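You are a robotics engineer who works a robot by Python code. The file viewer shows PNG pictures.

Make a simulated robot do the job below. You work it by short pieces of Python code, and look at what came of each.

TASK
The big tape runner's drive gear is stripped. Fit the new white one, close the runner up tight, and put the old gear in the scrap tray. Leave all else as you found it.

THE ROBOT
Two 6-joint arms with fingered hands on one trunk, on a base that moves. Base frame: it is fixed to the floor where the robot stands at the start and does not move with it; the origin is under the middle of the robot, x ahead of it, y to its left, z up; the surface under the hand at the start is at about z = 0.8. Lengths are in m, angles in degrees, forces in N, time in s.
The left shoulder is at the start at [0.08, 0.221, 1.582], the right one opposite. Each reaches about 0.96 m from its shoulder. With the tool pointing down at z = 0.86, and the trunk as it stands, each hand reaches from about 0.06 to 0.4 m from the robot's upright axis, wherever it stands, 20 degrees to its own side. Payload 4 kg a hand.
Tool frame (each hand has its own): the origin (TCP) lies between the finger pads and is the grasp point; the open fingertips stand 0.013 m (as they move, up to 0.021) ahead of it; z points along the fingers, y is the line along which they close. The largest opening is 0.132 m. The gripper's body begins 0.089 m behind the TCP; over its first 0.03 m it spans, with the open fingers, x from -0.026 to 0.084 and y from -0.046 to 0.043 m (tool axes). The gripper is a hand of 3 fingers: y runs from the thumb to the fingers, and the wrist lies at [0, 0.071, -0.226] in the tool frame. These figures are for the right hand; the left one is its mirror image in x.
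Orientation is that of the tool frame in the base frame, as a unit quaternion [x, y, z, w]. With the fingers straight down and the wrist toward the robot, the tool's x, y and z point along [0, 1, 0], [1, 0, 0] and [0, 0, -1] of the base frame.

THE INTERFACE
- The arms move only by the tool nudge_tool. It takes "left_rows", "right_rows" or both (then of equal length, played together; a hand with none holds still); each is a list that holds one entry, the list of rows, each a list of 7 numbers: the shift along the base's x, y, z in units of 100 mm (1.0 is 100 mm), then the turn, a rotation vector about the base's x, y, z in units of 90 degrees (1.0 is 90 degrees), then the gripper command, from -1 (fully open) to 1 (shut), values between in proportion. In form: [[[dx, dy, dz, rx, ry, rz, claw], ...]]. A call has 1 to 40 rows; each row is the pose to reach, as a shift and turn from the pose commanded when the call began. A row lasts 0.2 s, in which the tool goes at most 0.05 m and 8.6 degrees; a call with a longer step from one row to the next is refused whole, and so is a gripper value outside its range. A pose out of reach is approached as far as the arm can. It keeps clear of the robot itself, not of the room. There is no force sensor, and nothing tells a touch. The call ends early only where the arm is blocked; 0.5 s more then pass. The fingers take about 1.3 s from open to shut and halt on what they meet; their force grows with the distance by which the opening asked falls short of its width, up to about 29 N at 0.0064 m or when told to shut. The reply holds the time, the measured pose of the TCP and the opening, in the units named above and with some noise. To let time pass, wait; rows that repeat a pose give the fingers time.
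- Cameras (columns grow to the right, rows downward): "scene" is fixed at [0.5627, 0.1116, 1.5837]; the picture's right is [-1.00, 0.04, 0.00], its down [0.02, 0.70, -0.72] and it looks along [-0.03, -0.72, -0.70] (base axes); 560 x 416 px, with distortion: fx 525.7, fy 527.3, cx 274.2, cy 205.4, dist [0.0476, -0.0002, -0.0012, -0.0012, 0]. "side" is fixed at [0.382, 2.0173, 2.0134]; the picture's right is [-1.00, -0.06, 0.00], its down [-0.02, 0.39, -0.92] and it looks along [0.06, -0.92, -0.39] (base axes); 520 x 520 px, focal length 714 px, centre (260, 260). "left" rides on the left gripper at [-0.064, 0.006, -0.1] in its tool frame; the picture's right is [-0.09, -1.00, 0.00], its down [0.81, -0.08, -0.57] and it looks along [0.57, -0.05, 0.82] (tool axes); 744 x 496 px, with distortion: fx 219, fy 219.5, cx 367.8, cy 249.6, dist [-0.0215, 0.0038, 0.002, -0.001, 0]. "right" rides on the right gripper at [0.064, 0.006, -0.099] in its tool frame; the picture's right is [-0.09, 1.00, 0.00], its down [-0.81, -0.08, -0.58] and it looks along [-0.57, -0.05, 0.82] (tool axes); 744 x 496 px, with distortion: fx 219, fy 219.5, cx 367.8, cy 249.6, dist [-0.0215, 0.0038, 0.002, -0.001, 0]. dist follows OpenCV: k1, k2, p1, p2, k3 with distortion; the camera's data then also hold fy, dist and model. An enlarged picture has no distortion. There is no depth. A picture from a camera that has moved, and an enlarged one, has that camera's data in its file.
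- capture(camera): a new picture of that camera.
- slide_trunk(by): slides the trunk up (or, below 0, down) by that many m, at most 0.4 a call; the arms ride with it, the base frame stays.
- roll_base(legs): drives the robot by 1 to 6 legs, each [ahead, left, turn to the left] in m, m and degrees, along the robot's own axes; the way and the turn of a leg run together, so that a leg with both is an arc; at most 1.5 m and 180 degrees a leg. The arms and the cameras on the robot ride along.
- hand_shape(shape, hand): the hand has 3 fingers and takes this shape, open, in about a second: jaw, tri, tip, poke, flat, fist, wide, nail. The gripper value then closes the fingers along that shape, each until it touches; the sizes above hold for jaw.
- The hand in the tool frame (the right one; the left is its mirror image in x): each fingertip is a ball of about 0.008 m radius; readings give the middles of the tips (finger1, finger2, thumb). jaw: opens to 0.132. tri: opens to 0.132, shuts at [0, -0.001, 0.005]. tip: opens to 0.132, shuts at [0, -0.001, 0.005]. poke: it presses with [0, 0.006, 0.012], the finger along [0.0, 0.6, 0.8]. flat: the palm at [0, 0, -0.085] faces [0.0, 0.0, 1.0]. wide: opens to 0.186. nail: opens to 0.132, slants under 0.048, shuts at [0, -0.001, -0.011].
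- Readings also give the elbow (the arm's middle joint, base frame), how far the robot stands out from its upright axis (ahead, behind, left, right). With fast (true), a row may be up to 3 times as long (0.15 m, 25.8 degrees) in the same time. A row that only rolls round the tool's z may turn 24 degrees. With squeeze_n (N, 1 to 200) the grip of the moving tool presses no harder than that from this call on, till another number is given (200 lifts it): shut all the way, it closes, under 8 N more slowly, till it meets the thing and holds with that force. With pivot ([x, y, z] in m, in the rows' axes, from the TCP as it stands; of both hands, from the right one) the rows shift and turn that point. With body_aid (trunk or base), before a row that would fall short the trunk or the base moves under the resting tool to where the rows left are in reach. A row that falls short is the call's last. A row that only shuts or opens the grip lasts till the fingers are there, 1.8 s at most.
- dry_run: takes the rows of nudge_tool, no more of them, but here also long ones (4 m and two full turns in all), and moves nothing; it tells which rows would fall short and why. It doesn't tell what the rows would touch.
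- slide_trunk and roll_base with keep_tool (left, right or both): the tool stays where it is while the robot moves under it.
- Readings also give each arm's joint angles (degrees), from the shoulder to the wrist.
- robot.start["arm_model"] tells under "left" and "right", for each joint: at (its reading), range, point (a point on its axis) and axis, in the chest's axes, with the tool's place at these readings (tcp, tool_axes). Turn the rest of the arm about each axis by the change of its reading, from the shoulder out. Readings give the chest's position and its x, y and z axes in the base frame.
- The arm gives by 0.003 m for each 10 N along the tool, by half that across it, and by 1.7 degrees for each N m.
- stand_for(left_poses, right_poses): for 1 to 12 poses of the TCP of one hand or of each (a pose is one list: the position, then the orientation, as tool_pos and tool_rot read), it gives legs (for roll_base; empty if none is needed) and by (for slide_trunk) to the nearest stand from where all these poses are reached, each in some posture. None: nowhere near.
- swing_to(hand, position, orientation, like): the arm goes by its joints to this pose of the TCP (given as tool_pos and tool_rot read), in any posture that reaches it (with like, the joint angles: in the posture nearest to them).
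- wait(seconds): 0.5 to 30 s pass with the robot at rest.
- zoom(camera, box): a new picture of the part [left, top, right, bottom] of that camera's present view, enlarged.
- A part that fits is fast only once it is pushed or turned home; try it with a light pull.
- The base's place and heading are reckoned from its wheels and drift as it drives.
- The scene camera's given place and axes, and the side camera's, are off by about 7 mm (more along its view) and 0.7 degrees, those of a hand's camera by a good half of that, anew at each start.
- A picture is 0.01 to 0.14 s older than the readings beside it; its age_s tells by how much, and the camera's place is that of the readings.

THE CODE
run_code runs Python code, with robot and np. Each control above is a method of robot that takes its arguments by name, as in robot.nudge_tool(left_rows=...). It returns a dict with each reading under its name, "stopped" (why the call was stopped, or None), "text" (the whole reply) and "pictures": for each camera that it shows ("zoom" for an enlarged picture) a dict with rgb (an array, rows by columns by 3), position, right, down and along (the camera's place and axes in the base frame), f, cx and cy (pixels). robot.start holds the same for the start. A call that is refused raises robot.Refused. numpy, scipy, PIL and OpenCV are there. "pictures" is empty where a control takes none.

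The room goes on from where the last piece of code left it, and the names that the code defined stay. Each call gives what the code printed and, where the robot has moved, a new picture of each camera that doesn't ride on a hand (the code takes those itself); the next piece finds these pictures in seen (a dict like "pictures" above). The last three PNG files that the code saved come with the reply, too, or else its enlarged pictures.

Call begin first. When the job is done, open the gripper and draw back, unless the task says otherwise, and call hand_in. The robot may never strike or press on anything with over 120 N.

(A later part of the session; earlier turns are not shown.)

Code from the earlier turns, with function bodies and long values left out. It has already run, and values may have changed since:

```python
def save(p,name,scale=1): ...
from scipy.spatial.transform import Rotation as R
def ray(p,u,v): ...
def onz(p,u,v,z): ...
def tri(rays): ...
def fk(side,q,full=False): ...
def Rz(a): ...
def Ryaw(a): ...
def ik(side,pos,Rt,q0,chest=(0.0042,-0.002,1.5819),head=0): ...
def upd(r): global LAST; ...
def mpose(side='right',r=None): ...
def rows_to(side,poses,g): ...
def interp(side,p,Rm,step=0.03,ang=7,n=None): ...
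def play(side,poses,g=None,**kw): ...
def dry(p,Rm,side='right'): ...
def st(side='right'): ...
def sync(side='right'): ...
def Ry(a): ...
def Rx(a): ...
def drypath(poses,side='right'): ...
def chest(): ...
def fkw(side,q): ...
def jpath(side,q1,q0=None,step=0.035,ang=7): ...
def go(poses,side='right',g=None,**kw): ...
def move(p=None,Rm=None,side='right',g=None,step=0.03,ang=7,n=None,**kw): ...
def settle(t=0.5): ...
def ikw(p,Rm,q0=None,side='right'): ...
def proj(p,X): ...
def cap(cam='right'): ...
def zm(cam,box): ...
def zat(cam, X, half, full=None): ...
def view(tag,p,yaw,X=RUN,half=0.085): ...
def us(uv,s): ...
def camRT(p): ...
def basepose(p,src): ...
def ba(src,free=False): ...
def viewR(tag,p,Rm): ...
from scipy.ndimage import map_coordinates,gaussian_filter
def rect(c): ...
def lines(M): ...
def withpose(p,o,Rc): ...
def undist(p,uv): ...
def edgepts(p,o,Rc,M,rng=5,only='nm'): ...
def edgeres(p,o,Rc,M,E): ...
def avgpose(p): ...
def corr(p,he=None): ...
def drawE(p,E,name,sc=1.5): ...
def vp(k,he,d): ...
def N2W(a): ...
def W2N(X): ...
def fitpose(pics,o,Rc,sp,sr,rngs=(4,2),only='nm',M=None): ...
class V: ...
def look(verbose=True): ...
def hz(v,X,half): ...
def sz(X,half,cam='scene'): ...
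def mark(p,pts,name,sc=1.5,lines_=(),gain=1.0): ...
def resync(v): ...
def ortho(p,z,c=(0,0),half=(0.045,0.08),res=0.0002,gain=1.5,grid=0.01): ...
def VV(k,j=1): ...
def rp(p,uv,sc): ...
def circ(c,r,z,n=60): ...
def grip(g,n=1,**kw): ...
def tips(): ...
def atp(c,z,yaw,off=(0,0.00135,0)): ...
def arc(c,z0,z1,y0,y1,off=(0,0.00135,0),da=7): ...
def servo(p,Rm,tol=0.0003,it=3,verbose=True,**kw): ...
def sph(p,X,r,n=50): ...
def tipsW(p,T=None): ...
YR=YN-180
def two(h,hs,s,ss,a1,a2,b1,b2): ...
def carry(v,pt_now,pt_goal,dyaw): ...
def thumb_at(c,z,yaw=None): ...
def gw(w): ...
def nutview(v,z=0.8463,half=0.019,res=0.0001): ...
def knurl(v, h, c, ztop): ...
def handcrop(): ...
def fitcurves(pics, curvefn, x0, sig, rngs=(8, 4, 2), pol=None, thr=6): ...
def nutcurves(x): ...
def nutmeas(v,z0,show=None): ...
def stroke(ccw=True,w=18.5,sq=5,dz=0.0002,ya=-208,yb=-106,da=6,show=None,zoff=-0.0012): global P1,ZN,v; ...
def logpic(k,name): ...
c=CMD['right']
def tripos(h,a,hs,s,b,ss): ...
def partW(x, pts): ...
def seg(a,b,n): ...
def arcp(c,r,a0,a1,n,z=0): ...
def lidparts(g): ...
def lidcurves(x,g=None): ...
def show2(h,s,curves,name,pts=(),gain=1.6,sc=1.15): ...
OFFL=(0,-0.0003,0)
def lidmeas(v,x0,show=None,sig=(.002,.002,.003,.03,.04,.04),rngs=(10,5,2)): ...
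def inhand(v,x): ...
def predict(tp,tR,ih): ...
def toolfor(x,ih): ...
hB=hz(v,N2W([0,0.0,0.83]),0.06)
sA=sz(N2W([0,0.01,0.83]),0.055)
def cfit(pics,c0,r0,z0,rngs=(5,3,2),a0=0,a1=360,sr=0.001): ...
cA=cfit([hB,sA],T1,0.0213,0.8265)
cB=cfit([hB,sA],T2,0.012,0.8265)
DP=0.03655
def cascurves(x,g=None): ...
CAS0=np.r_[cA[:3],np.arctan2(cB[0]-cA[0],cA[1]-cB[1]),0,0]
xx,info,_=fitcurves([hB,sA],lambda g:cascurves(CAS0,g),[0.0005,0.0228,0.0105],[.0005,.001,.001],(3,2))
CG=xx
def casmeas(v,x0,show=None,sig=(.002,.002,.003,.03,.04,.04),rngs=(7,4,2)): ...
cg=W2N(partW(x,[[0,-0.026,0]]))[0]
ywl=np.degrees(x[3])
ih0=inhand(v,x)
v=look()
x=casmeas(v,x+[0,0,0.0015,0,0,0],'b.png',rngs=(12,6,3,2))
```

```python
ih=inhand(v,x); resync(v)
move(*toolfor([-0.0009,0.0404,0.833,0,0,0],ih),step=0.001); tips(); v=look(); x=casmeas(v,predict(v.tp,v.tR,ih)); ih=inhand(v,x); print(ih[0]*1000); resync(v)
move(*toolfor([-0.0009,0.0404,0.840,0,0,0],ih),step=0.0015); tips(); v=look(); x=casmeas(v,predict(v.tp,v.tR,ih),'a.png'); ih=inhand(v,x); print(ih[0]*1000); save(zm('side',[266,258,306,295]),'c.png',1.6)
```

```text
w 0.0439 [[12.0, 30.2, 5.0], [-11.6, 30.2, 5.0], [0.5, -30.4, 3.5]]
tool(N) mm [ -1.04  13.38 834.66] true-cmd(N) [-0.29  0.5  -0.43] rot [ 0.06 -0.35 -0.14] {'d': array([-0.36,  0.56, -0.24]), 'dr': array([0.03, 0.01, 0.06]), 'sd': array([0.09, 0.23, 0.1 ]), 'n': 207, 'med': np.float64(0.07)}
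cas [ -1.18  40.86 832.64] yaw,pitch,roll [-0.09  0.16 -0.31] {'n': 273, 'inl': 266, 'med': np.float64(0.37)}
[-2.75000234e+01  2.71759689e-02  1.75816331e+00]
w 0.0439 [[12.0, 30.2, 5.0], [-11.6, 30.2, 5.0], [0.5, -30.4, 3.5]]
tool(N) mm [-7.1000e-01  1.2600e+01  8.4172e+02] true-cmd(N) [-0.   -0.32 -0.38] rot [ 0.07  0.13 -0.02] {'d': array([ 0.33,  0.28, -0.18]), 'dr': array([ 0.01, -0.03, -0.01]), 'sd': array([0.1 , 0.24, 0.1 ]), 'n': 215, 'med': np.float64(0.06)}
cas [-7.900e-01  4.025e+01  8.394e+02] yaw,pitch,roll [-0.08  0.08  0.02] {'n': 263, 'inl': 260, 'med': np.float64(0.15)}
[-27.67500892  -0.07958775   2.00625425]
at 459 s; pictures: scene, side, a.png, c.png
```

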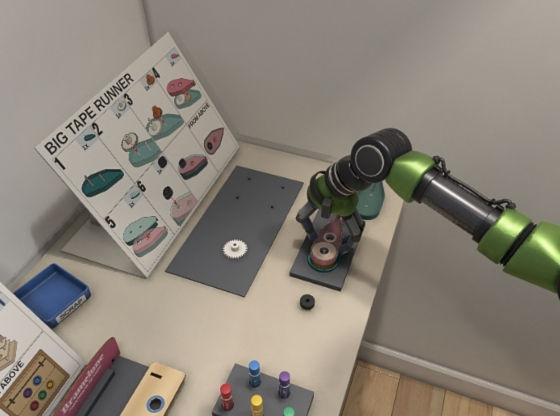

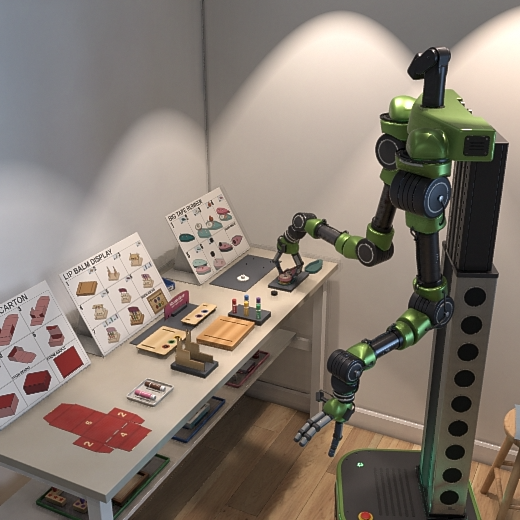

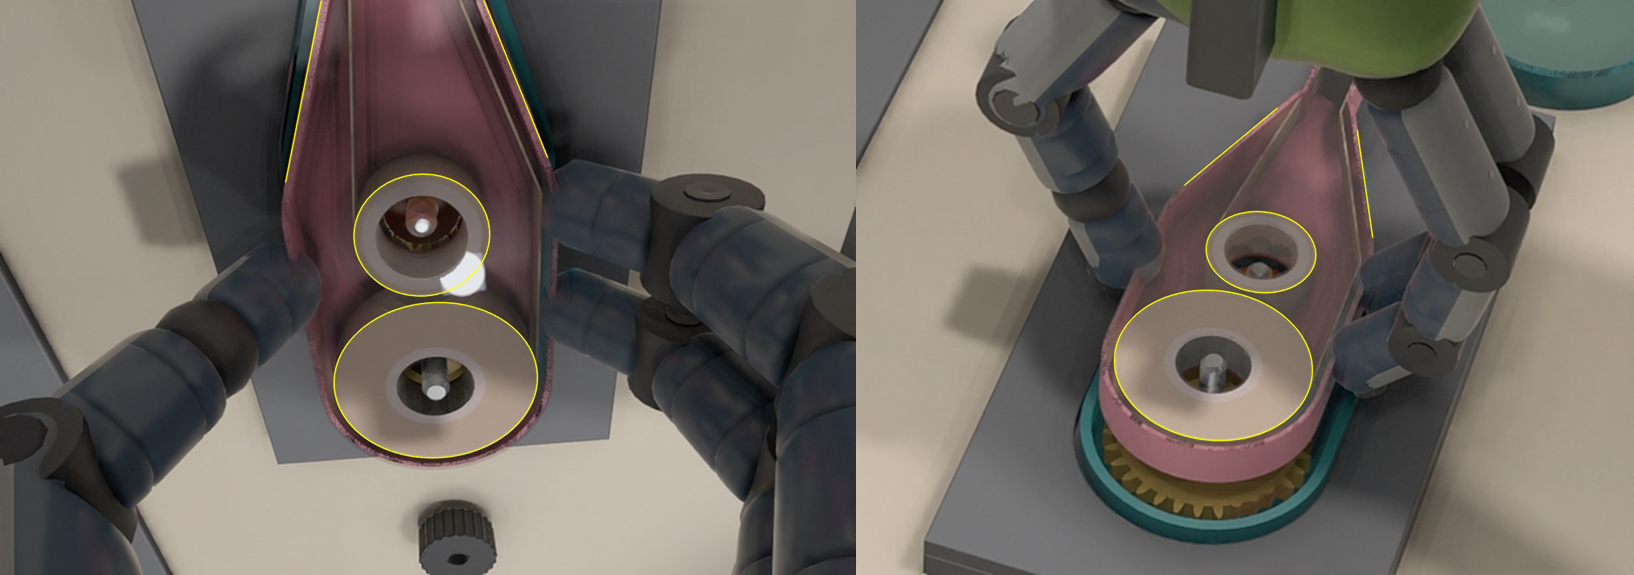

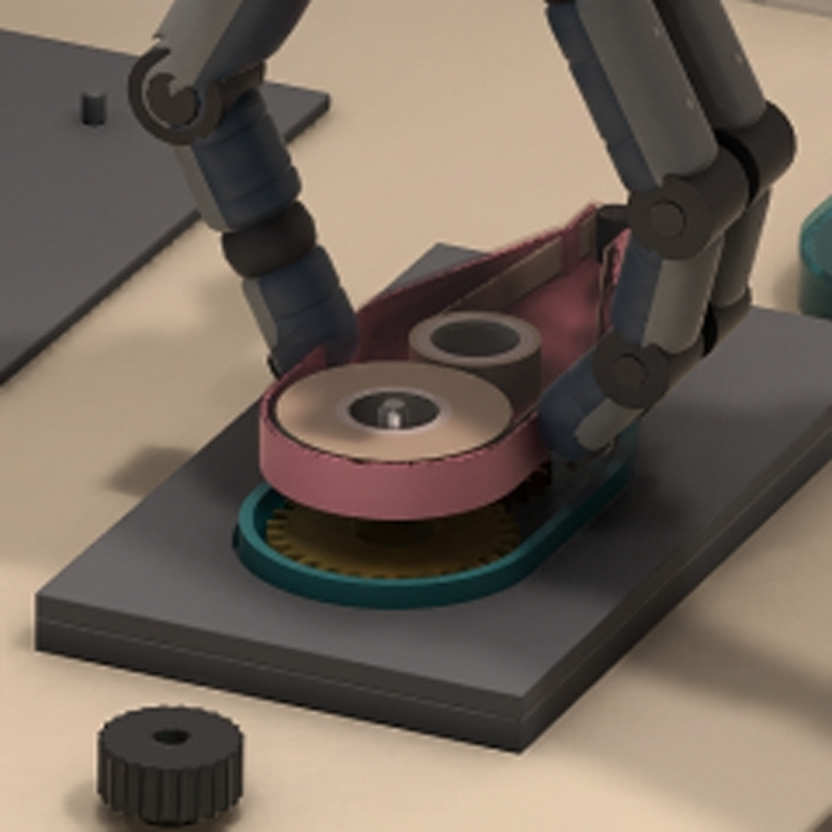

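```python
resync(v); move(c['p']+[0,0,0.016],step=0.003); move(c['p']+[0,0,0.012],step=0.008)
CASP=np.array([0.052,-0.130])
move(*toolfor([*CASP,0.866,0,0,0],ih),step=0.02); move(*toolfor([*CASP,0.820,0,0,0],ih),step=0.012); tips(); v=look()
x=casmeas(v,predict(v.tp,v.tR,ih),'a.png'); ih=inhand(v,x); print(ih[0]*1000); resync(v); st()
mark(sz(N2W([0,0.02,0.82]),0.05),[],'b.png',2,gain=1.4)
```

```text
w 0.0439 [[12.0, 30.2, 5.0], [-11.6, 30.2, 5.0], [0.5, -30.4, 3.5]]
tool(N) mm [  53.59 -158.    824.02] true-cmd(N) [ 1.47 -0.36  1.66] rot [ 0.04  0.12 -0.09] {'d': array([0.39, 0.31, 0.21]), 'dr': array([ 0.  ,  0.01, -0.04]), 'sd': array([0.13, 0.15, 0.18]), 'n': 279, 'med': np.float64(0.06)}
cas [  53.57 -130.37  821.67] yaw,pitch,roll [-0.07  0.04  0.24] {'n': 277, 'inl': 275, 'med': np.float64(0.12)}
[-27.6603062   -0.13828452   2.01108129]
right meas [ 0.4202 -0.7292  0.8228] err mm [-0.7  0.  -1.2] rot err [ 0.06 -0.    0.03] w 0.0439 q [59.9, 29.2, 0.0, 55.2, 27.5, -54.1, 132.5] chest [0.0032, -0.0019, 1.4321] t 465.1
at 465 s; pictures: scene, side, a.png, b.png
```

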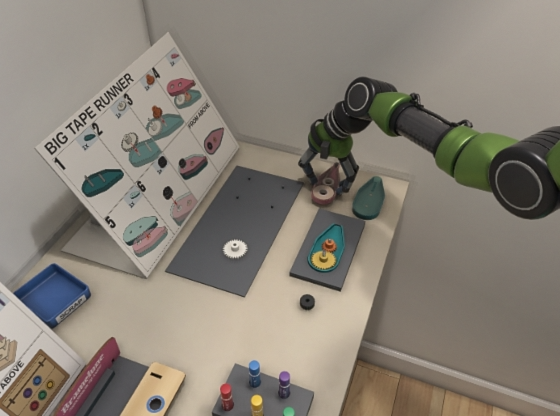

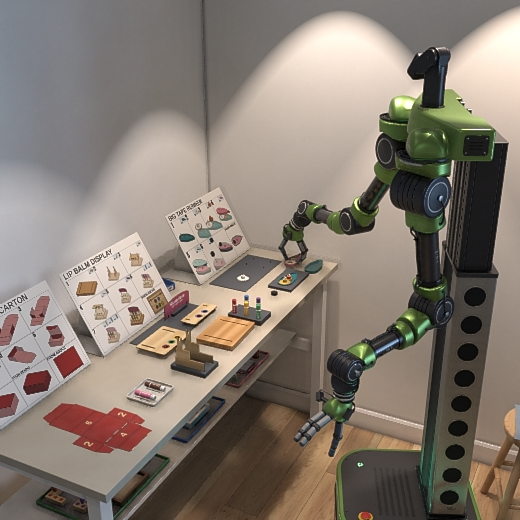

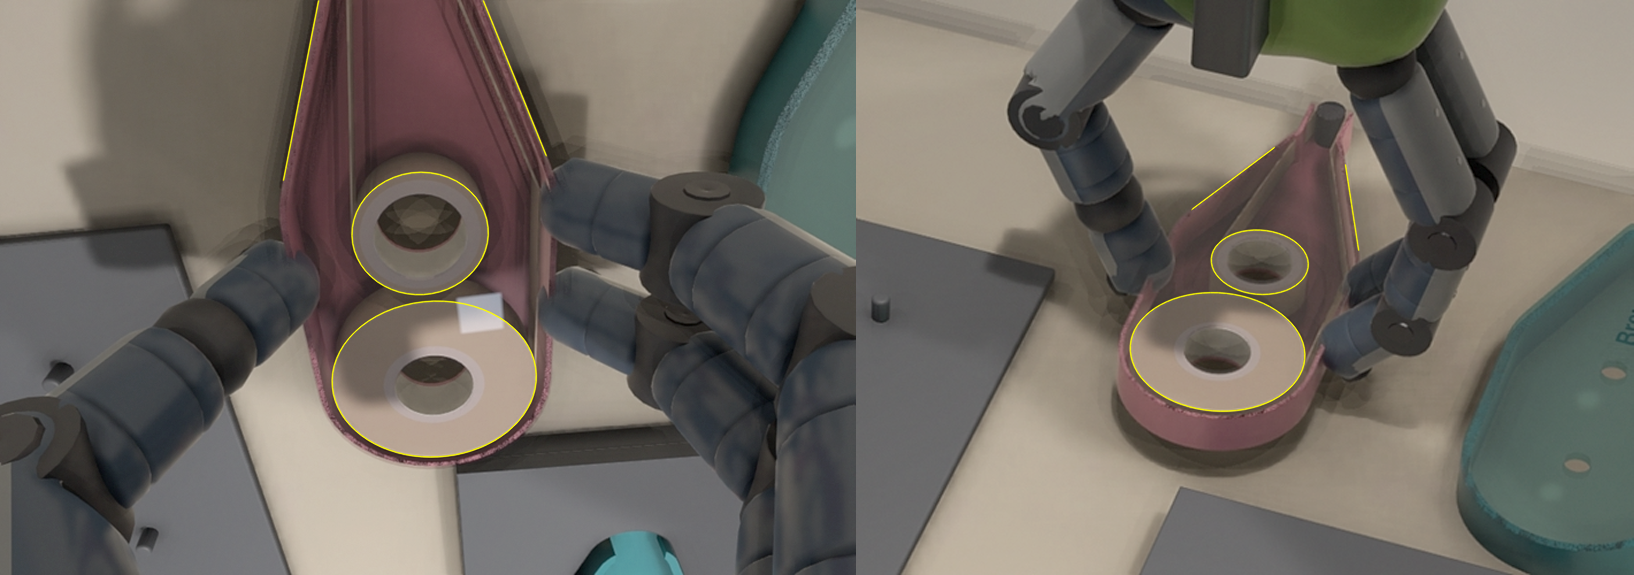

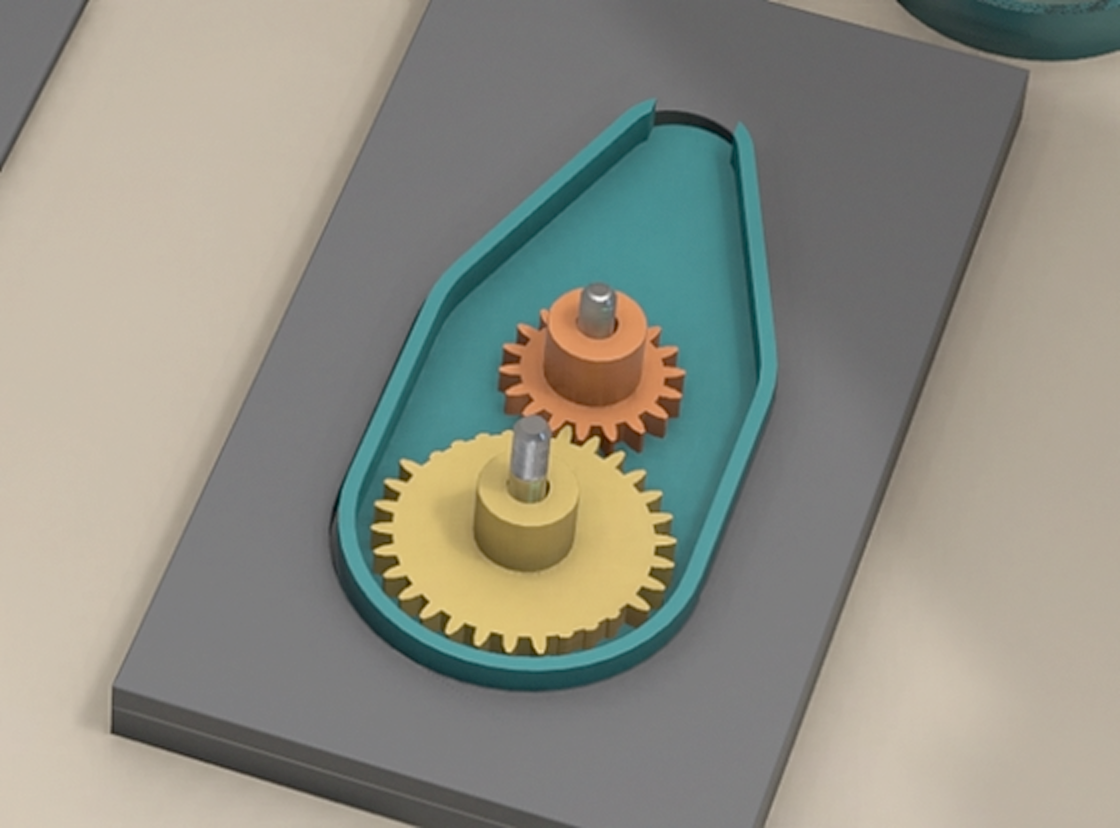

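```python
move(*toolfor([*x[:2],0.8125,x[3],0,0],ih),step=0.003); v=look(); x=casmeas(v,predict(v.tp,v.tR,ih))
grip(gw(62),2); move(c['p']+[0,0,0.03],step=0.01); settle(); v=look(); CASX=casmeas(v,np.r_[x[:2],0.8115,x[3],0,0],'a.png'); resync(v)
move(c['p']+[0,0,0.04]); move(N2W([0,0.06,0.885]),Ryaw(-195),g=gw(60)); move(N2W([0,0.075,0.875])); settle(); v=look(); resync(v)
hG=hz(v,N2W([0,0.025,0.818]),0.045); sG=sz(N2W([0,0.025,0.82]),0.04)
mark(hG,[],'b.png',1.6,gain=1.3); mark(sG,[],'c.png',2,gain=1.3)
```

```text
tool(N) mm [  53.19 -157.62  813.93] true-cmd(N) [-0.39  0.38 -0.93] rot [-0.22 -0.36 -0.05] {'d': array([-0.35, -0.48, -0.43]), 'dr': array([-0.01,  0.08, -0.05]), 'sd': array([0.13, 0.15, 0.18]), 'n': 270, 'med': np.float64(0.06)}
cas [  53.21 -130.15  811.67] yaw,pitch,roll [-0.14 -0.36 -0.39] {'n': 278, 'inl': 273, 'med': np.float64(0.08)}
tool(N) mm [  53.23 -157.35  844.71] true-cmd(N) [-0.36  0.65 -0.16] rot [-0.22 -0.35 -0.09] {'d': array([ 0.09, -0.12, -1.15]), 'dr': array([-0.05,  0.09, -0.01]), 'sd': array([0.15, 0.15, 0.14]), 'n': 314, 'med': np.float64(0.06)}
cas [  53.04 -129.74  810.58] yaw,pitch,roll [-0.31  0.1   0.02] {'n': 278, 'inl': 259, 'med': np.float64(0.18)}
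tool(N) mm [6.000e-01 7.666e+01 8.737e+02] true-cmd(N) [ 0.6   1.66 -1.3 ] rot [-0.12  0.16  0.19] {'d': array([-0.14,  0.19,  0.16]), 'dr': array([ 0.  , -0.05,  0.03]), 'sd': array([0.12, 0.24, 0.13]), 'n': 172, 'med': np.float64(0.05)}
at 474 s; pictures: scene, side, a.png, b.png, c.png
```

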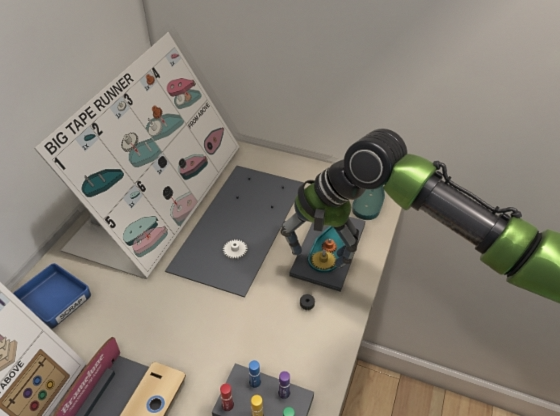

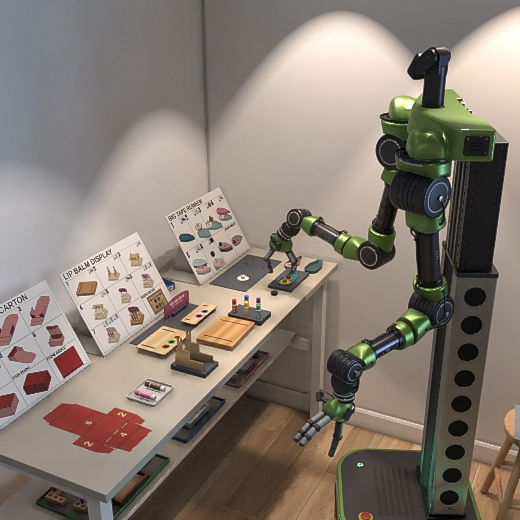

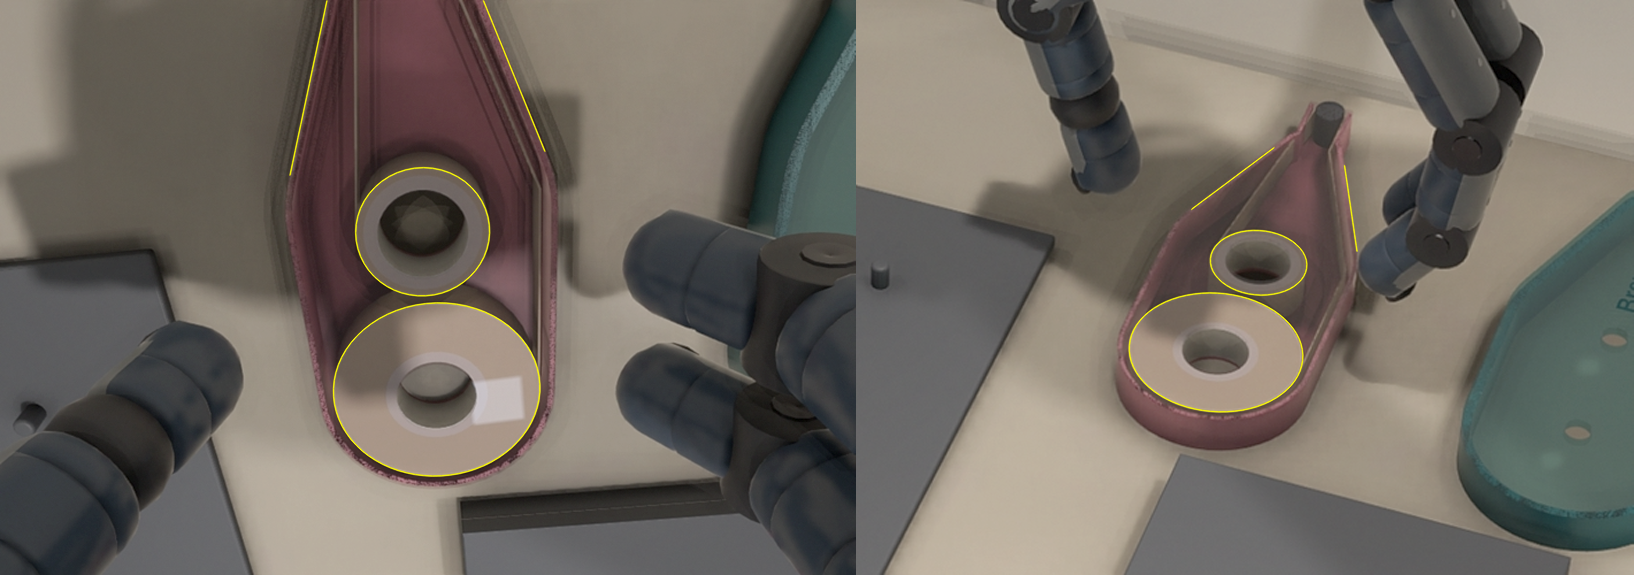

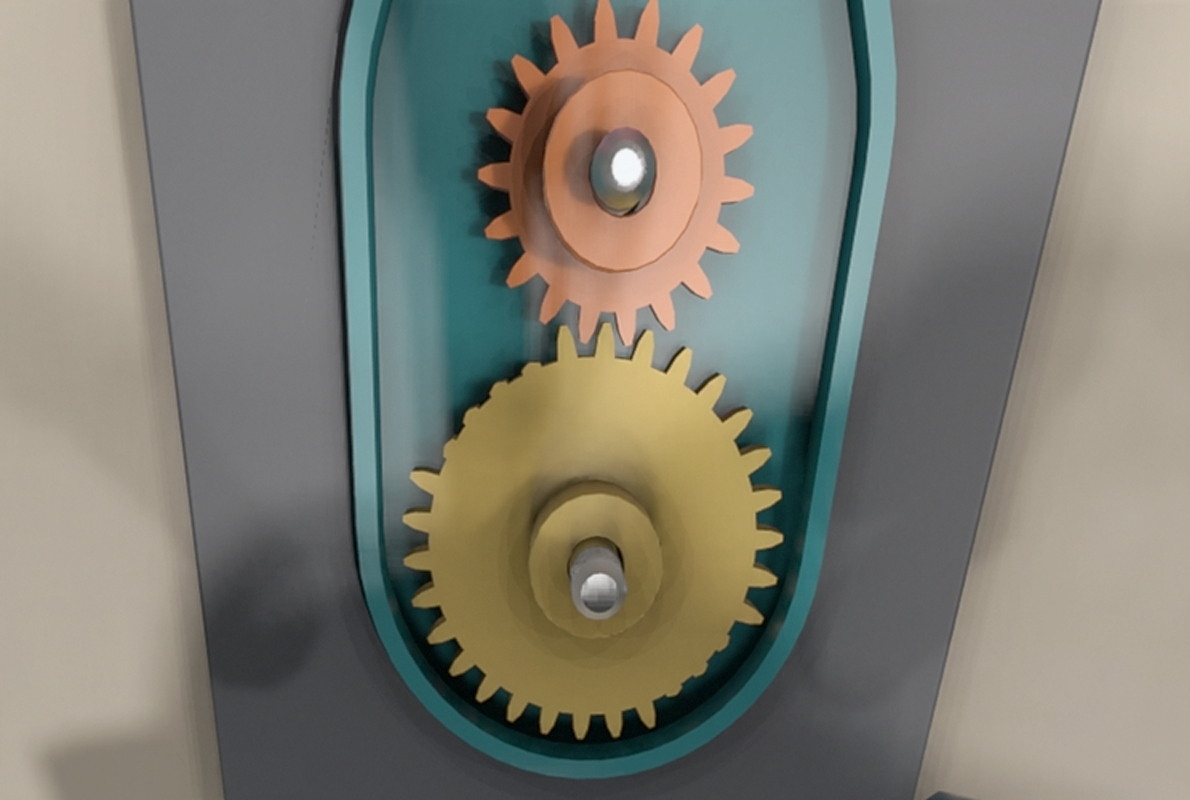

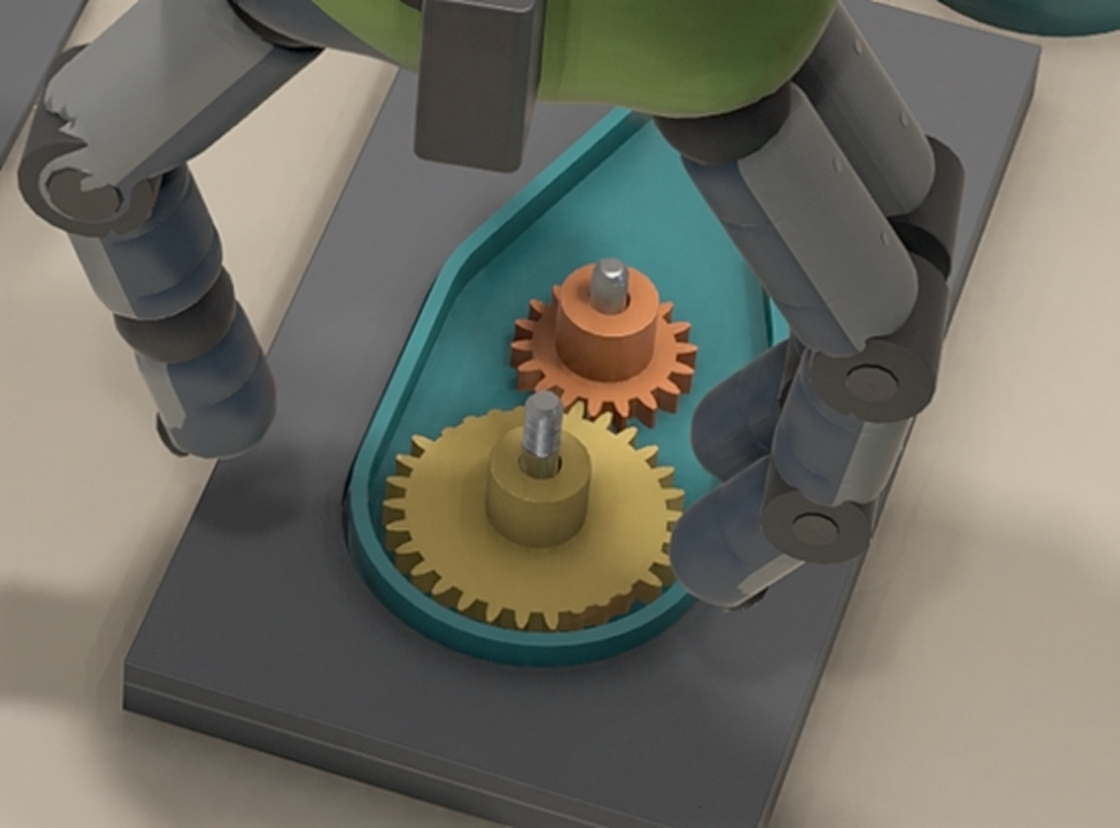

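```python
T1=tripos(hG,(600,593),1.6,sG,(544,402),2); T2=tripos(hG,(627,167),1.6,sG,(611,267),2)
hubA=cfit([hG,sG],T1,0.008,0.826,(4,2)); hubB=cfit([hG,sG],T2,0.008,0.826,(4,2))
def toothcurves(x,nt,rt,rr,wb=0.00095,wt=0.00042,skip=()):
    # x: 6-dof pose of disc top; returns flank segments of each tooth
    out=[]
    for k in range(nt):
        if k in skip: continue
        a=2*np.pi*k/nt; Rk=R.from_euler('z',a).as_matrix()
        r=np.linspace(rr+0.0005,rt-0.0004,3); w=np.interp(r,[rr,(rr+rt)/2,rt],[wb,wb*0.9,wt])
        out.append(np.c_[r,-w,0*r]@Rk.T); out.append(np.c_[r,w,0*r][::-1]@Rk.T)
    return out
def ring(p,x,r,n=720):
    uv=proj(p,partW(x,arcp((0,0),r,0,360*(1-1/n),n))); im=p['rgb'].astype(float)
    return np.stack([map_coordinates(im[...,k],[uv[:,1],uv[:,0]],order=1) for k in range(3)],-1)
def phase(p,x,r,nt,mode,a0=0,a1=360):
    c_=ring(p,x,r); a=np.arange(720)/2.; g=c_.sum(1) if mode=='lum' else (c_[:,0]-c_[:,2])
    m=((a-a0)%360)<=(a1-a0); g=np.clip(g-gaussian_filter(g,720/nt*0.7,mode='wrap'),-200,200)
    z=(g*np.exp(1j*nt*np.radians(a)))[m].mean(); return (np.degrees(np.angle(z))/nt+np.degrees(x[3]))%(360/nt),abs(z)
for z in (0.8145,0.8153,0.816):
    print(z,[np.round(phase(p,[*hubA[:2],z,0,0,0],0.0225,32,'rb'),2) for p in(hG,sG)],[np.round(phase(p,[*hubB[:2],z,0,0,0],0.0128,18,'rb'),2) for p in(hG,sG)])
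save(np.hstack([ortho(p,0.8153,(0,0.028),(0.032,0.042),0.0001,gain=1.2) for p in(hG,sG)]),'a.png')
```

```text
[ -0.95  40.69 840.55] miss 0.06
[ -1.16   4.23 833.95] miss 0.07
[ -1.14  40.85 826.16   7.91] {'n': 138, 'inl': 130, 'med': np.float64(0.21)}
[ -1.18   4.21 826.31   7.8 ] {'n': 134, 'inl': 128, 'med': np.float64(0.35)}
0.8145 [array([7.75, 6.15]), array([8.33, 2.59])] [array([19.84, 31.21]), array([ 0.45, 14.52])]
0.8153 [array([7.85, 5.95]), array([7.11, 3.87])] [array([19.85, 31.34]), array([ 0.06, 13.69])]
0.816 [array([7.99, 5.5 ]), array([6.41, 2.34])] [array([19.86, 31.32]), array([19.75,  5.56])]
at 474 s; pictures: a.png
```

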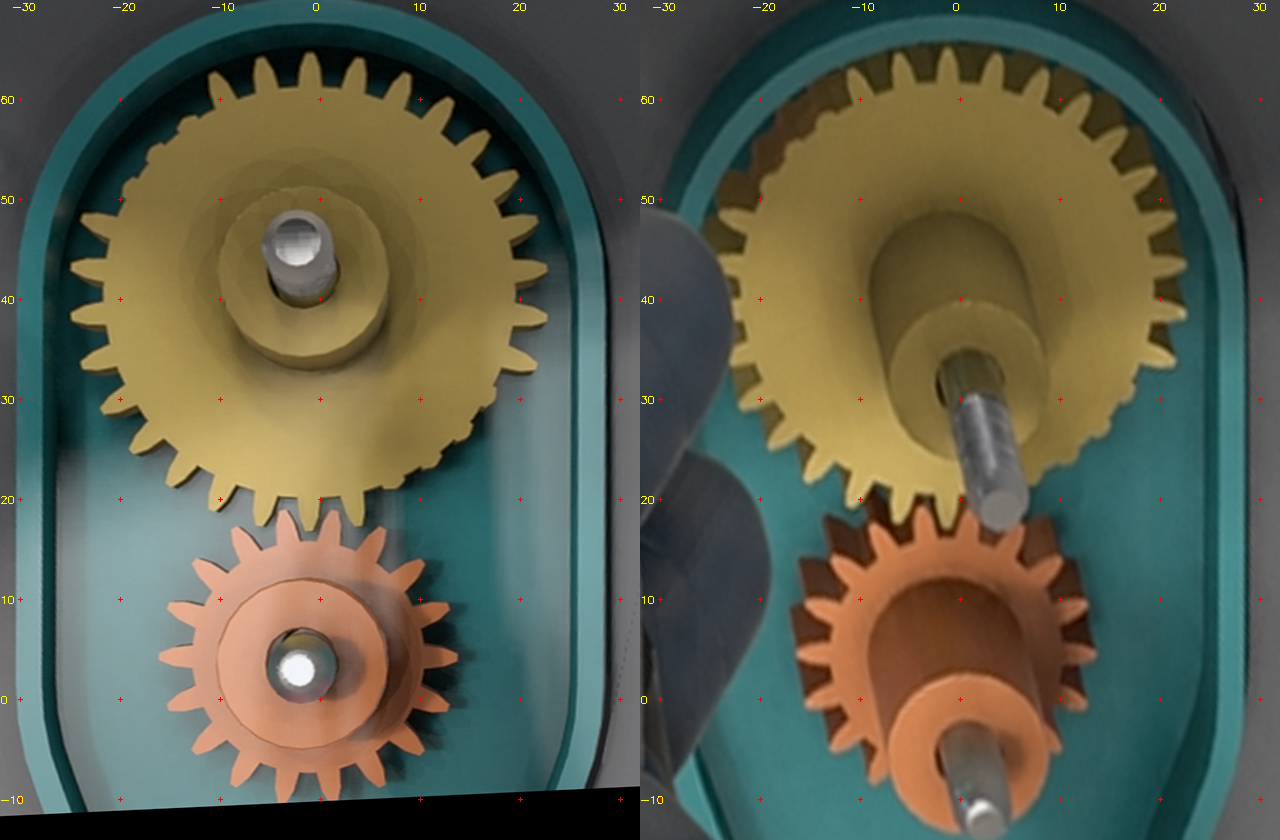

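```python
ZD=0.0112
def gearcurves(x,skip=()):
    # x: pose of the disc's top face centre
    cs=[(partW(x,arcp((0,0),0.0079,0,360,60,ZD)),0,None)]
    return cs
OFFG=(0,0.0027,0); YG=-198
resync(v); move(*atp(hubA,0.862,YG,OFFG),g=gw(17)); 
servo(*atp(hubA,0.845,YG,OFFG),it=2); v=servo(*atp(hubA,0.8278,YG,OFFG),it=2,step=0.003); tips()
h0=hz(v,N2W([*hubA[:2],0.822]),0.032)
grip(gw(10.5),2,squeeze_n=5); tips(); h1=hz(v,N2W([*hubA[:2],0.822]),0.032)
grip(gw(6),2); settle(); tips(); v=look(); h2=hz(v,N2W([*hubA[:2],0.822]),0.032); s2=sz(N2W([*hubA[:2],0.822]),0.03)
save(np.hstack([h0['rgb'],h1['rgb']]),'a.png'); show2(h2,s2,[],'b.png',gain=1.3); save(zm('side',[266,258,306,295]),'c.png',1.6)
```

```text
servo err mm [-0.13 -0.76  0.07] rot [ 0.1  -0.13 -0.02] it 1 198 [0.09 0.22 0.1 ]
servo err mm [-0.35 -0.07  0.49] rot [-0.11  0.03  0.02] it 1 185 [0.08 0.21 0.08]
w 0.0177 [[11.9, 16.3, 4.9], [-12.7, 16.4, 5.7], [-0.1, -17.0, 4.0]]
w 0.0134 [[11.2, 12.0, 3.8], [-12.3, 11.0, 3.2], [-0.1, -11.8, 2.0]]
w 0.0059 [[11.3, 9.8, 5.3], [-11.8, 8.1, 4.1], [-0.3, -9.1, 3.7]]
tool(N) mm [  2.34  40.91 827.88] true-cmd(N) [ 0.79 -0.18  0.08] rot [-0.14 -0.15  0.02] {'d': array([-0.25,  0.38,  0.32]), 'dr': array([-0.02,  0.06, -0.  ]), 'sd': array([0.09, 0.22, 0.09]), 'n': 177, 'med': np.float64(0.08)}
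at 487 s; pictures: scene, side, a.png, b.png, c.png
```

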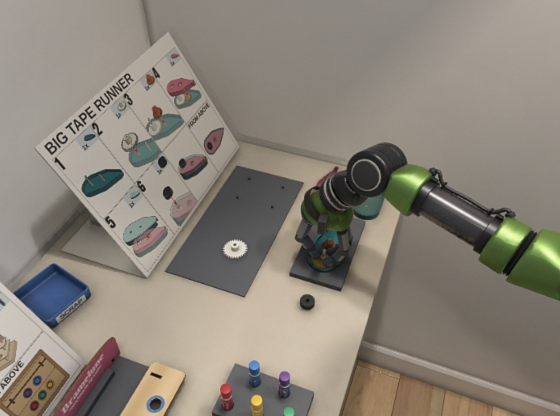

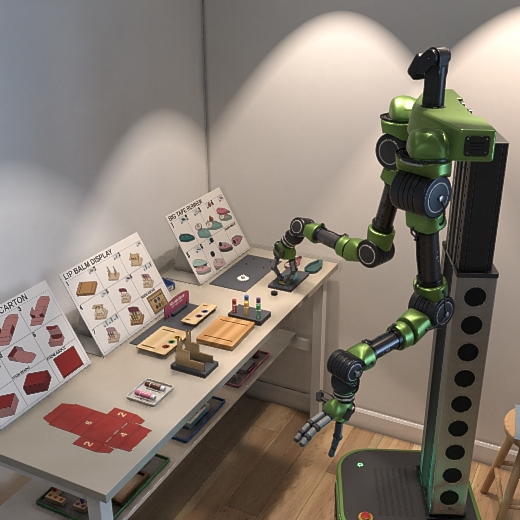

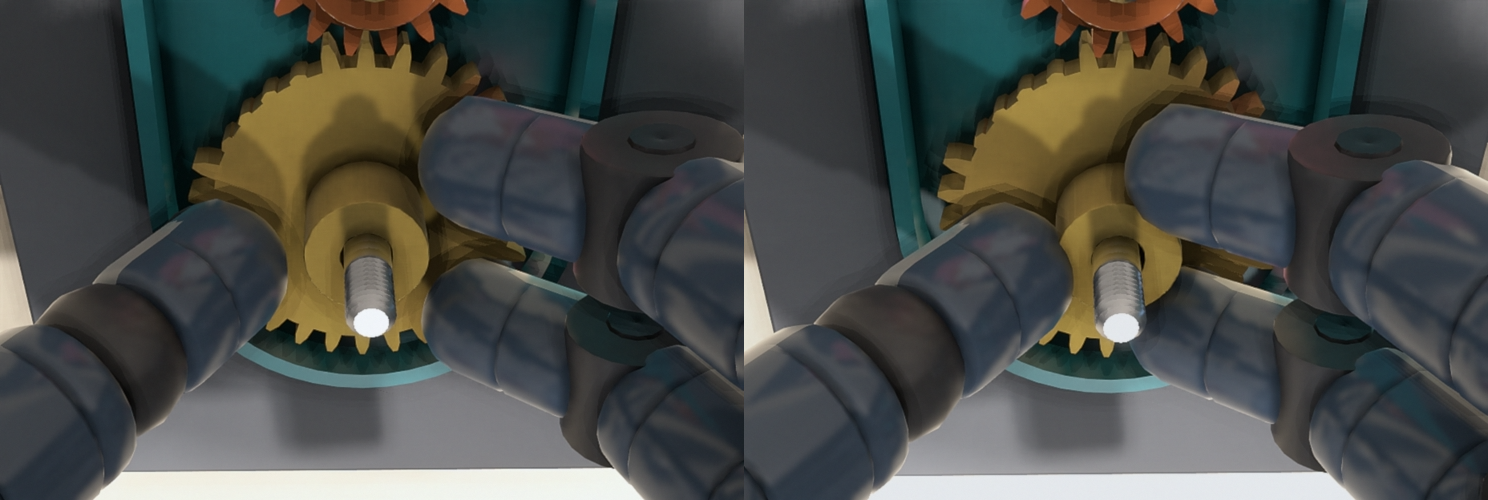

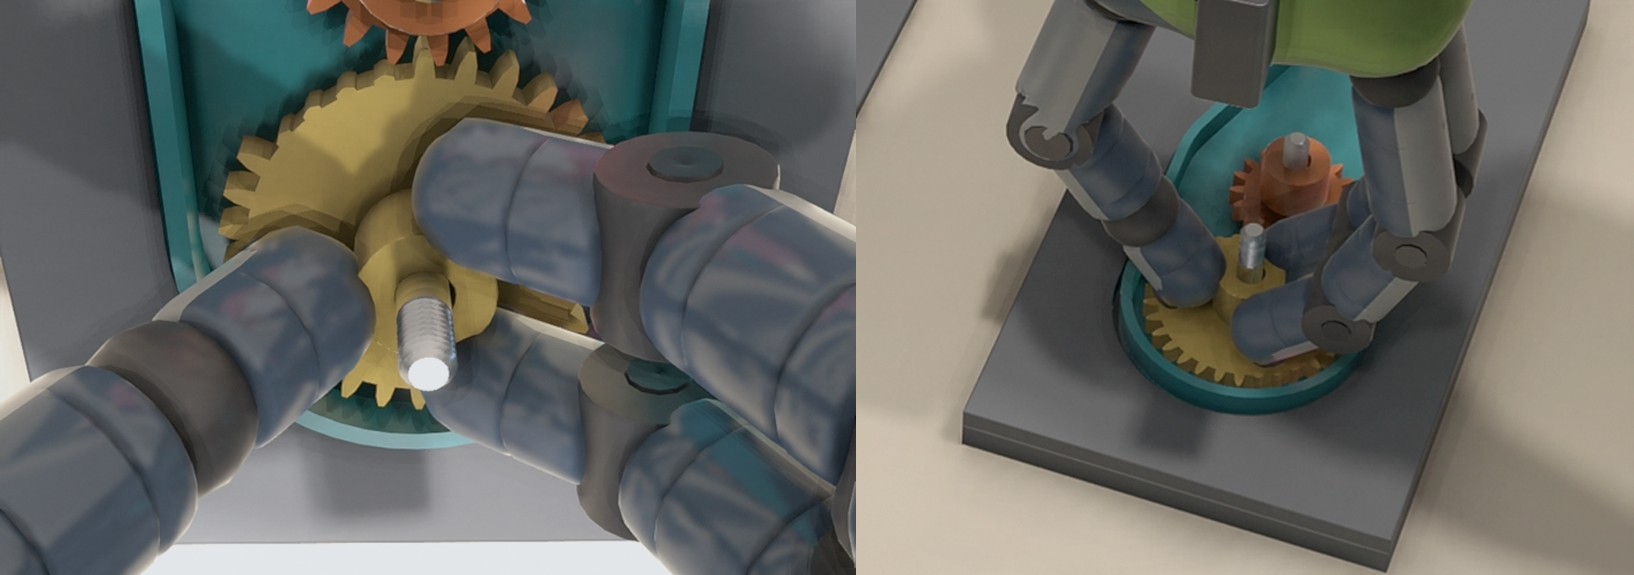

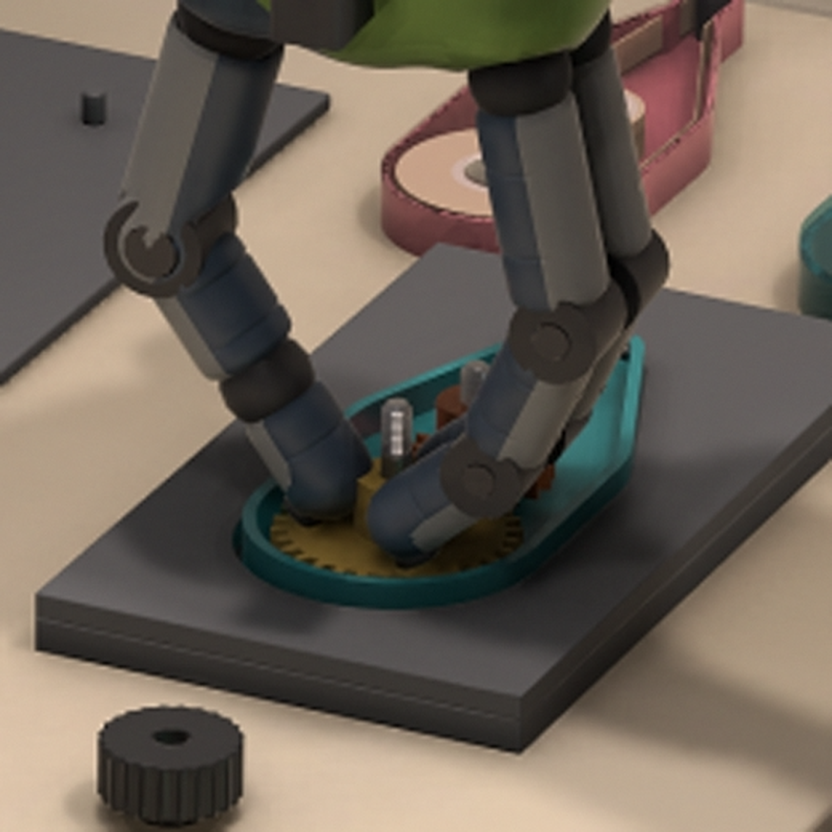

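```python
grip(gw(9.2),2); settle(); tips()
def gearpic(v,ctr,name):
    h=hz(v,ctr,0.032); s=sz(ctr,0.03); show2(h,s,[],name,gain=1.3); return h,s
v=look(); h,s=gearpic(v,N2W([*hubA[:2],0.822]),'a.png')
move(c['p']+[0,0,0.004],step=0.001); settle(); tips(); v=look(); h,s=gearpic(v,N2W([*hubA[:2],0.826]),'b.png'); save(zm('side',[266,258,306,295]),'c.png',1.6)
```

```text
w 0.0103 [[11.7, 9.0, 3.7], [-12.2, 8.7, 4.2], [-0.5, -10.7, 2.2]]
tool(N) mm [  1.38  41.28 827.08] true-cmd(N) [-0.17  0.19 -0.72] rot [-0.12  0.01  0.  ] {'d': array([0.66, 0.  , 0.37]), 'dr': array([-0.03,  0.09,  0.09]), 'sd': array([0.09, 0.21, 0.09]), 'n': 179, 'med': np.float64(0.11)}
w 0.0084 [[11.7, 10.0, 4.5], [-11.9, 9.7, 4.3], [0.1, -11.2, 2.7]]
tool(N) mm [1.6000e-01 4.1670e+01 8.2849e+02] true-cmd(N) [-1.39  0.58 -3.31] rot [-0.05  0.18  0.  ] {'d': array([ 0.01, -0.72, -0.07]), 'dr': array([-0.06,  0.06,  0.07]), 'sd': array([0.08, 0.21, 0.08]), 'n': 205, 'med': np.float64(0.08)}
at 490 s; pictures: scene, side, a.png, b.png, c.png
```

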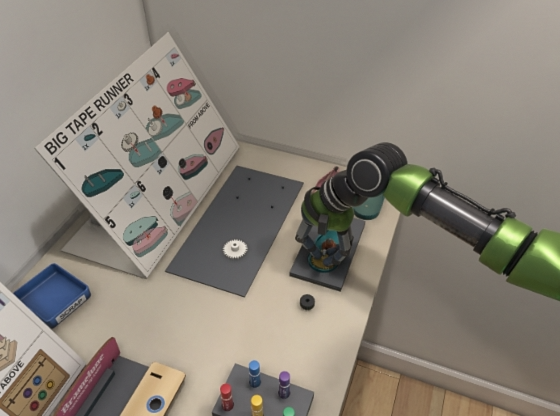

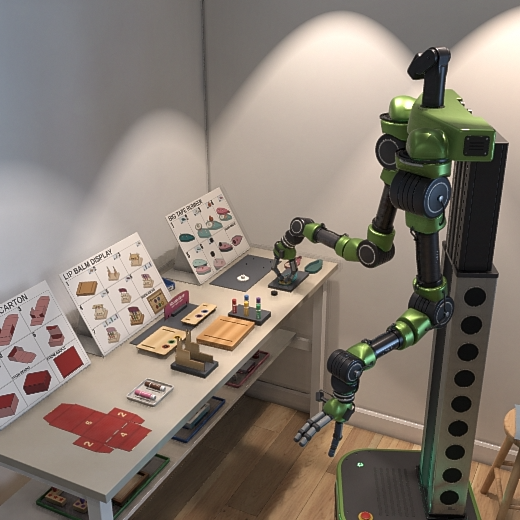

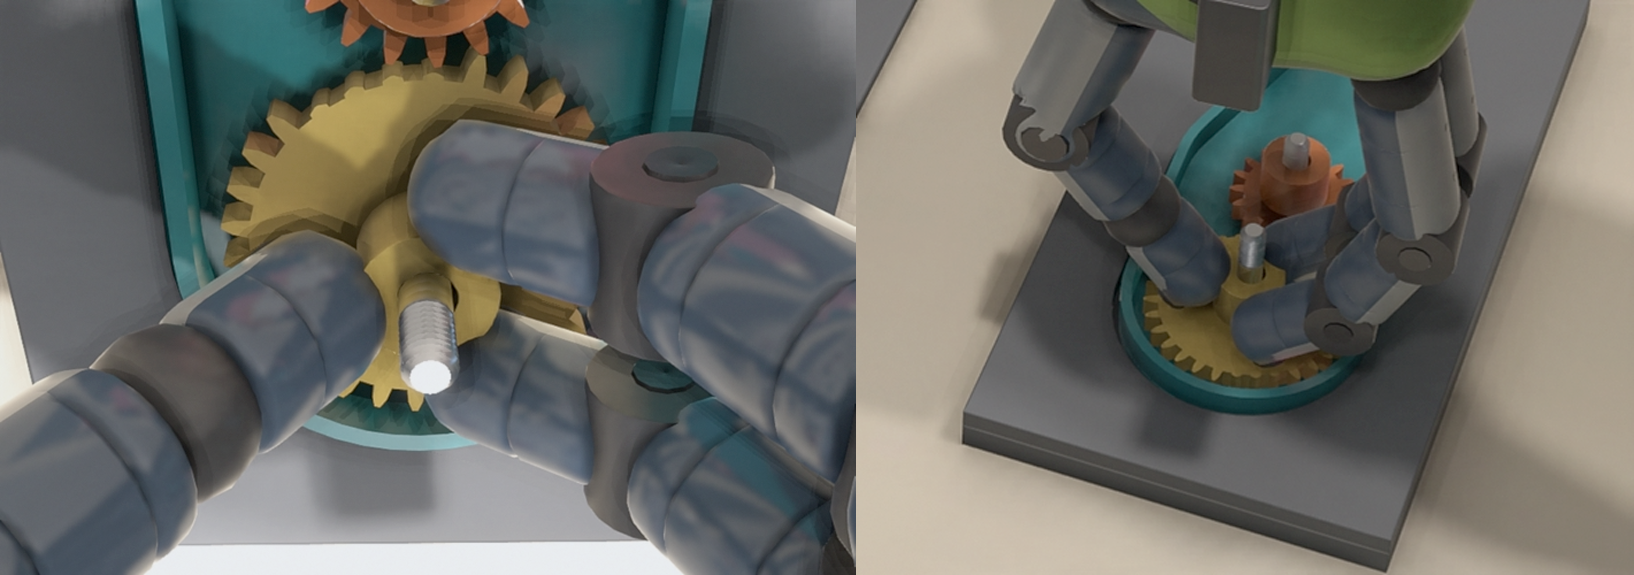

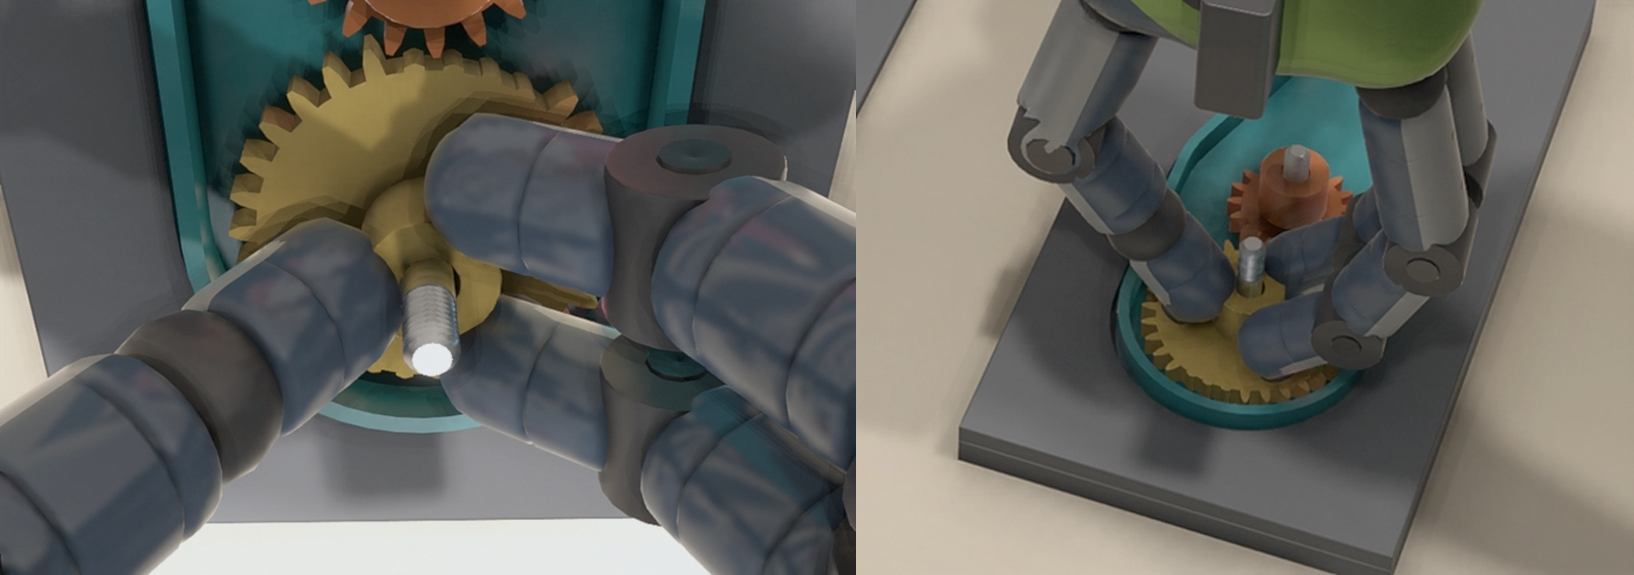

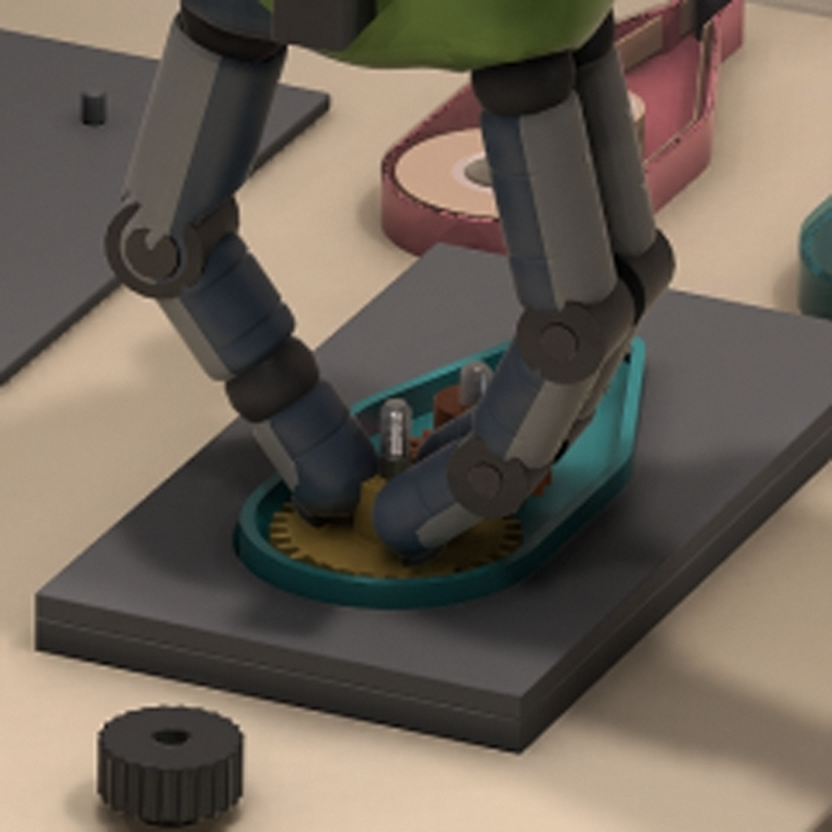

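```python
move(c['p']+[0,0,0.004],step=0.001); settle(); tips(); v=look(); h,s=gearpic(v,N2W([*hubA[:2],0.826]),'b.png'); save(zm('side',[266,258,306,295]),'c.png',1.6); st()
```

```text
w 0.0092 [[11.4, 12.5, 4.2], [-12.3, 12.4, 5.2], [-0.3, -13.4, 4.1]]
tool(N) mm [  1.39  41.54 833.19] true-cmd(N) [-0.16  0.45 -2.61] rot [-0.11  0.13 -0.02] {'d': array([ 0.05, -0.05,  0.14]), 'dr': array([-0.  ,  0.03,  0.02]), 'sd': array([0.09, 0.22, 0.09]), 'n': 183, 'med': np.float64(0.07)}
right meas [ 0.4509 -0.5251  0.8333] err mm [-0.4  0.6 -2.5] rot err [ 0.03  0.16 -0.14] w 0.0092 q [43.0, 5.0, 0.0, 91.0, 18.1, -60.0, 151.1] chest [0.0005, -0.0017, 1.4323] t 492.3
at 493 s; pictures: scene, side, b.png, c.png
```

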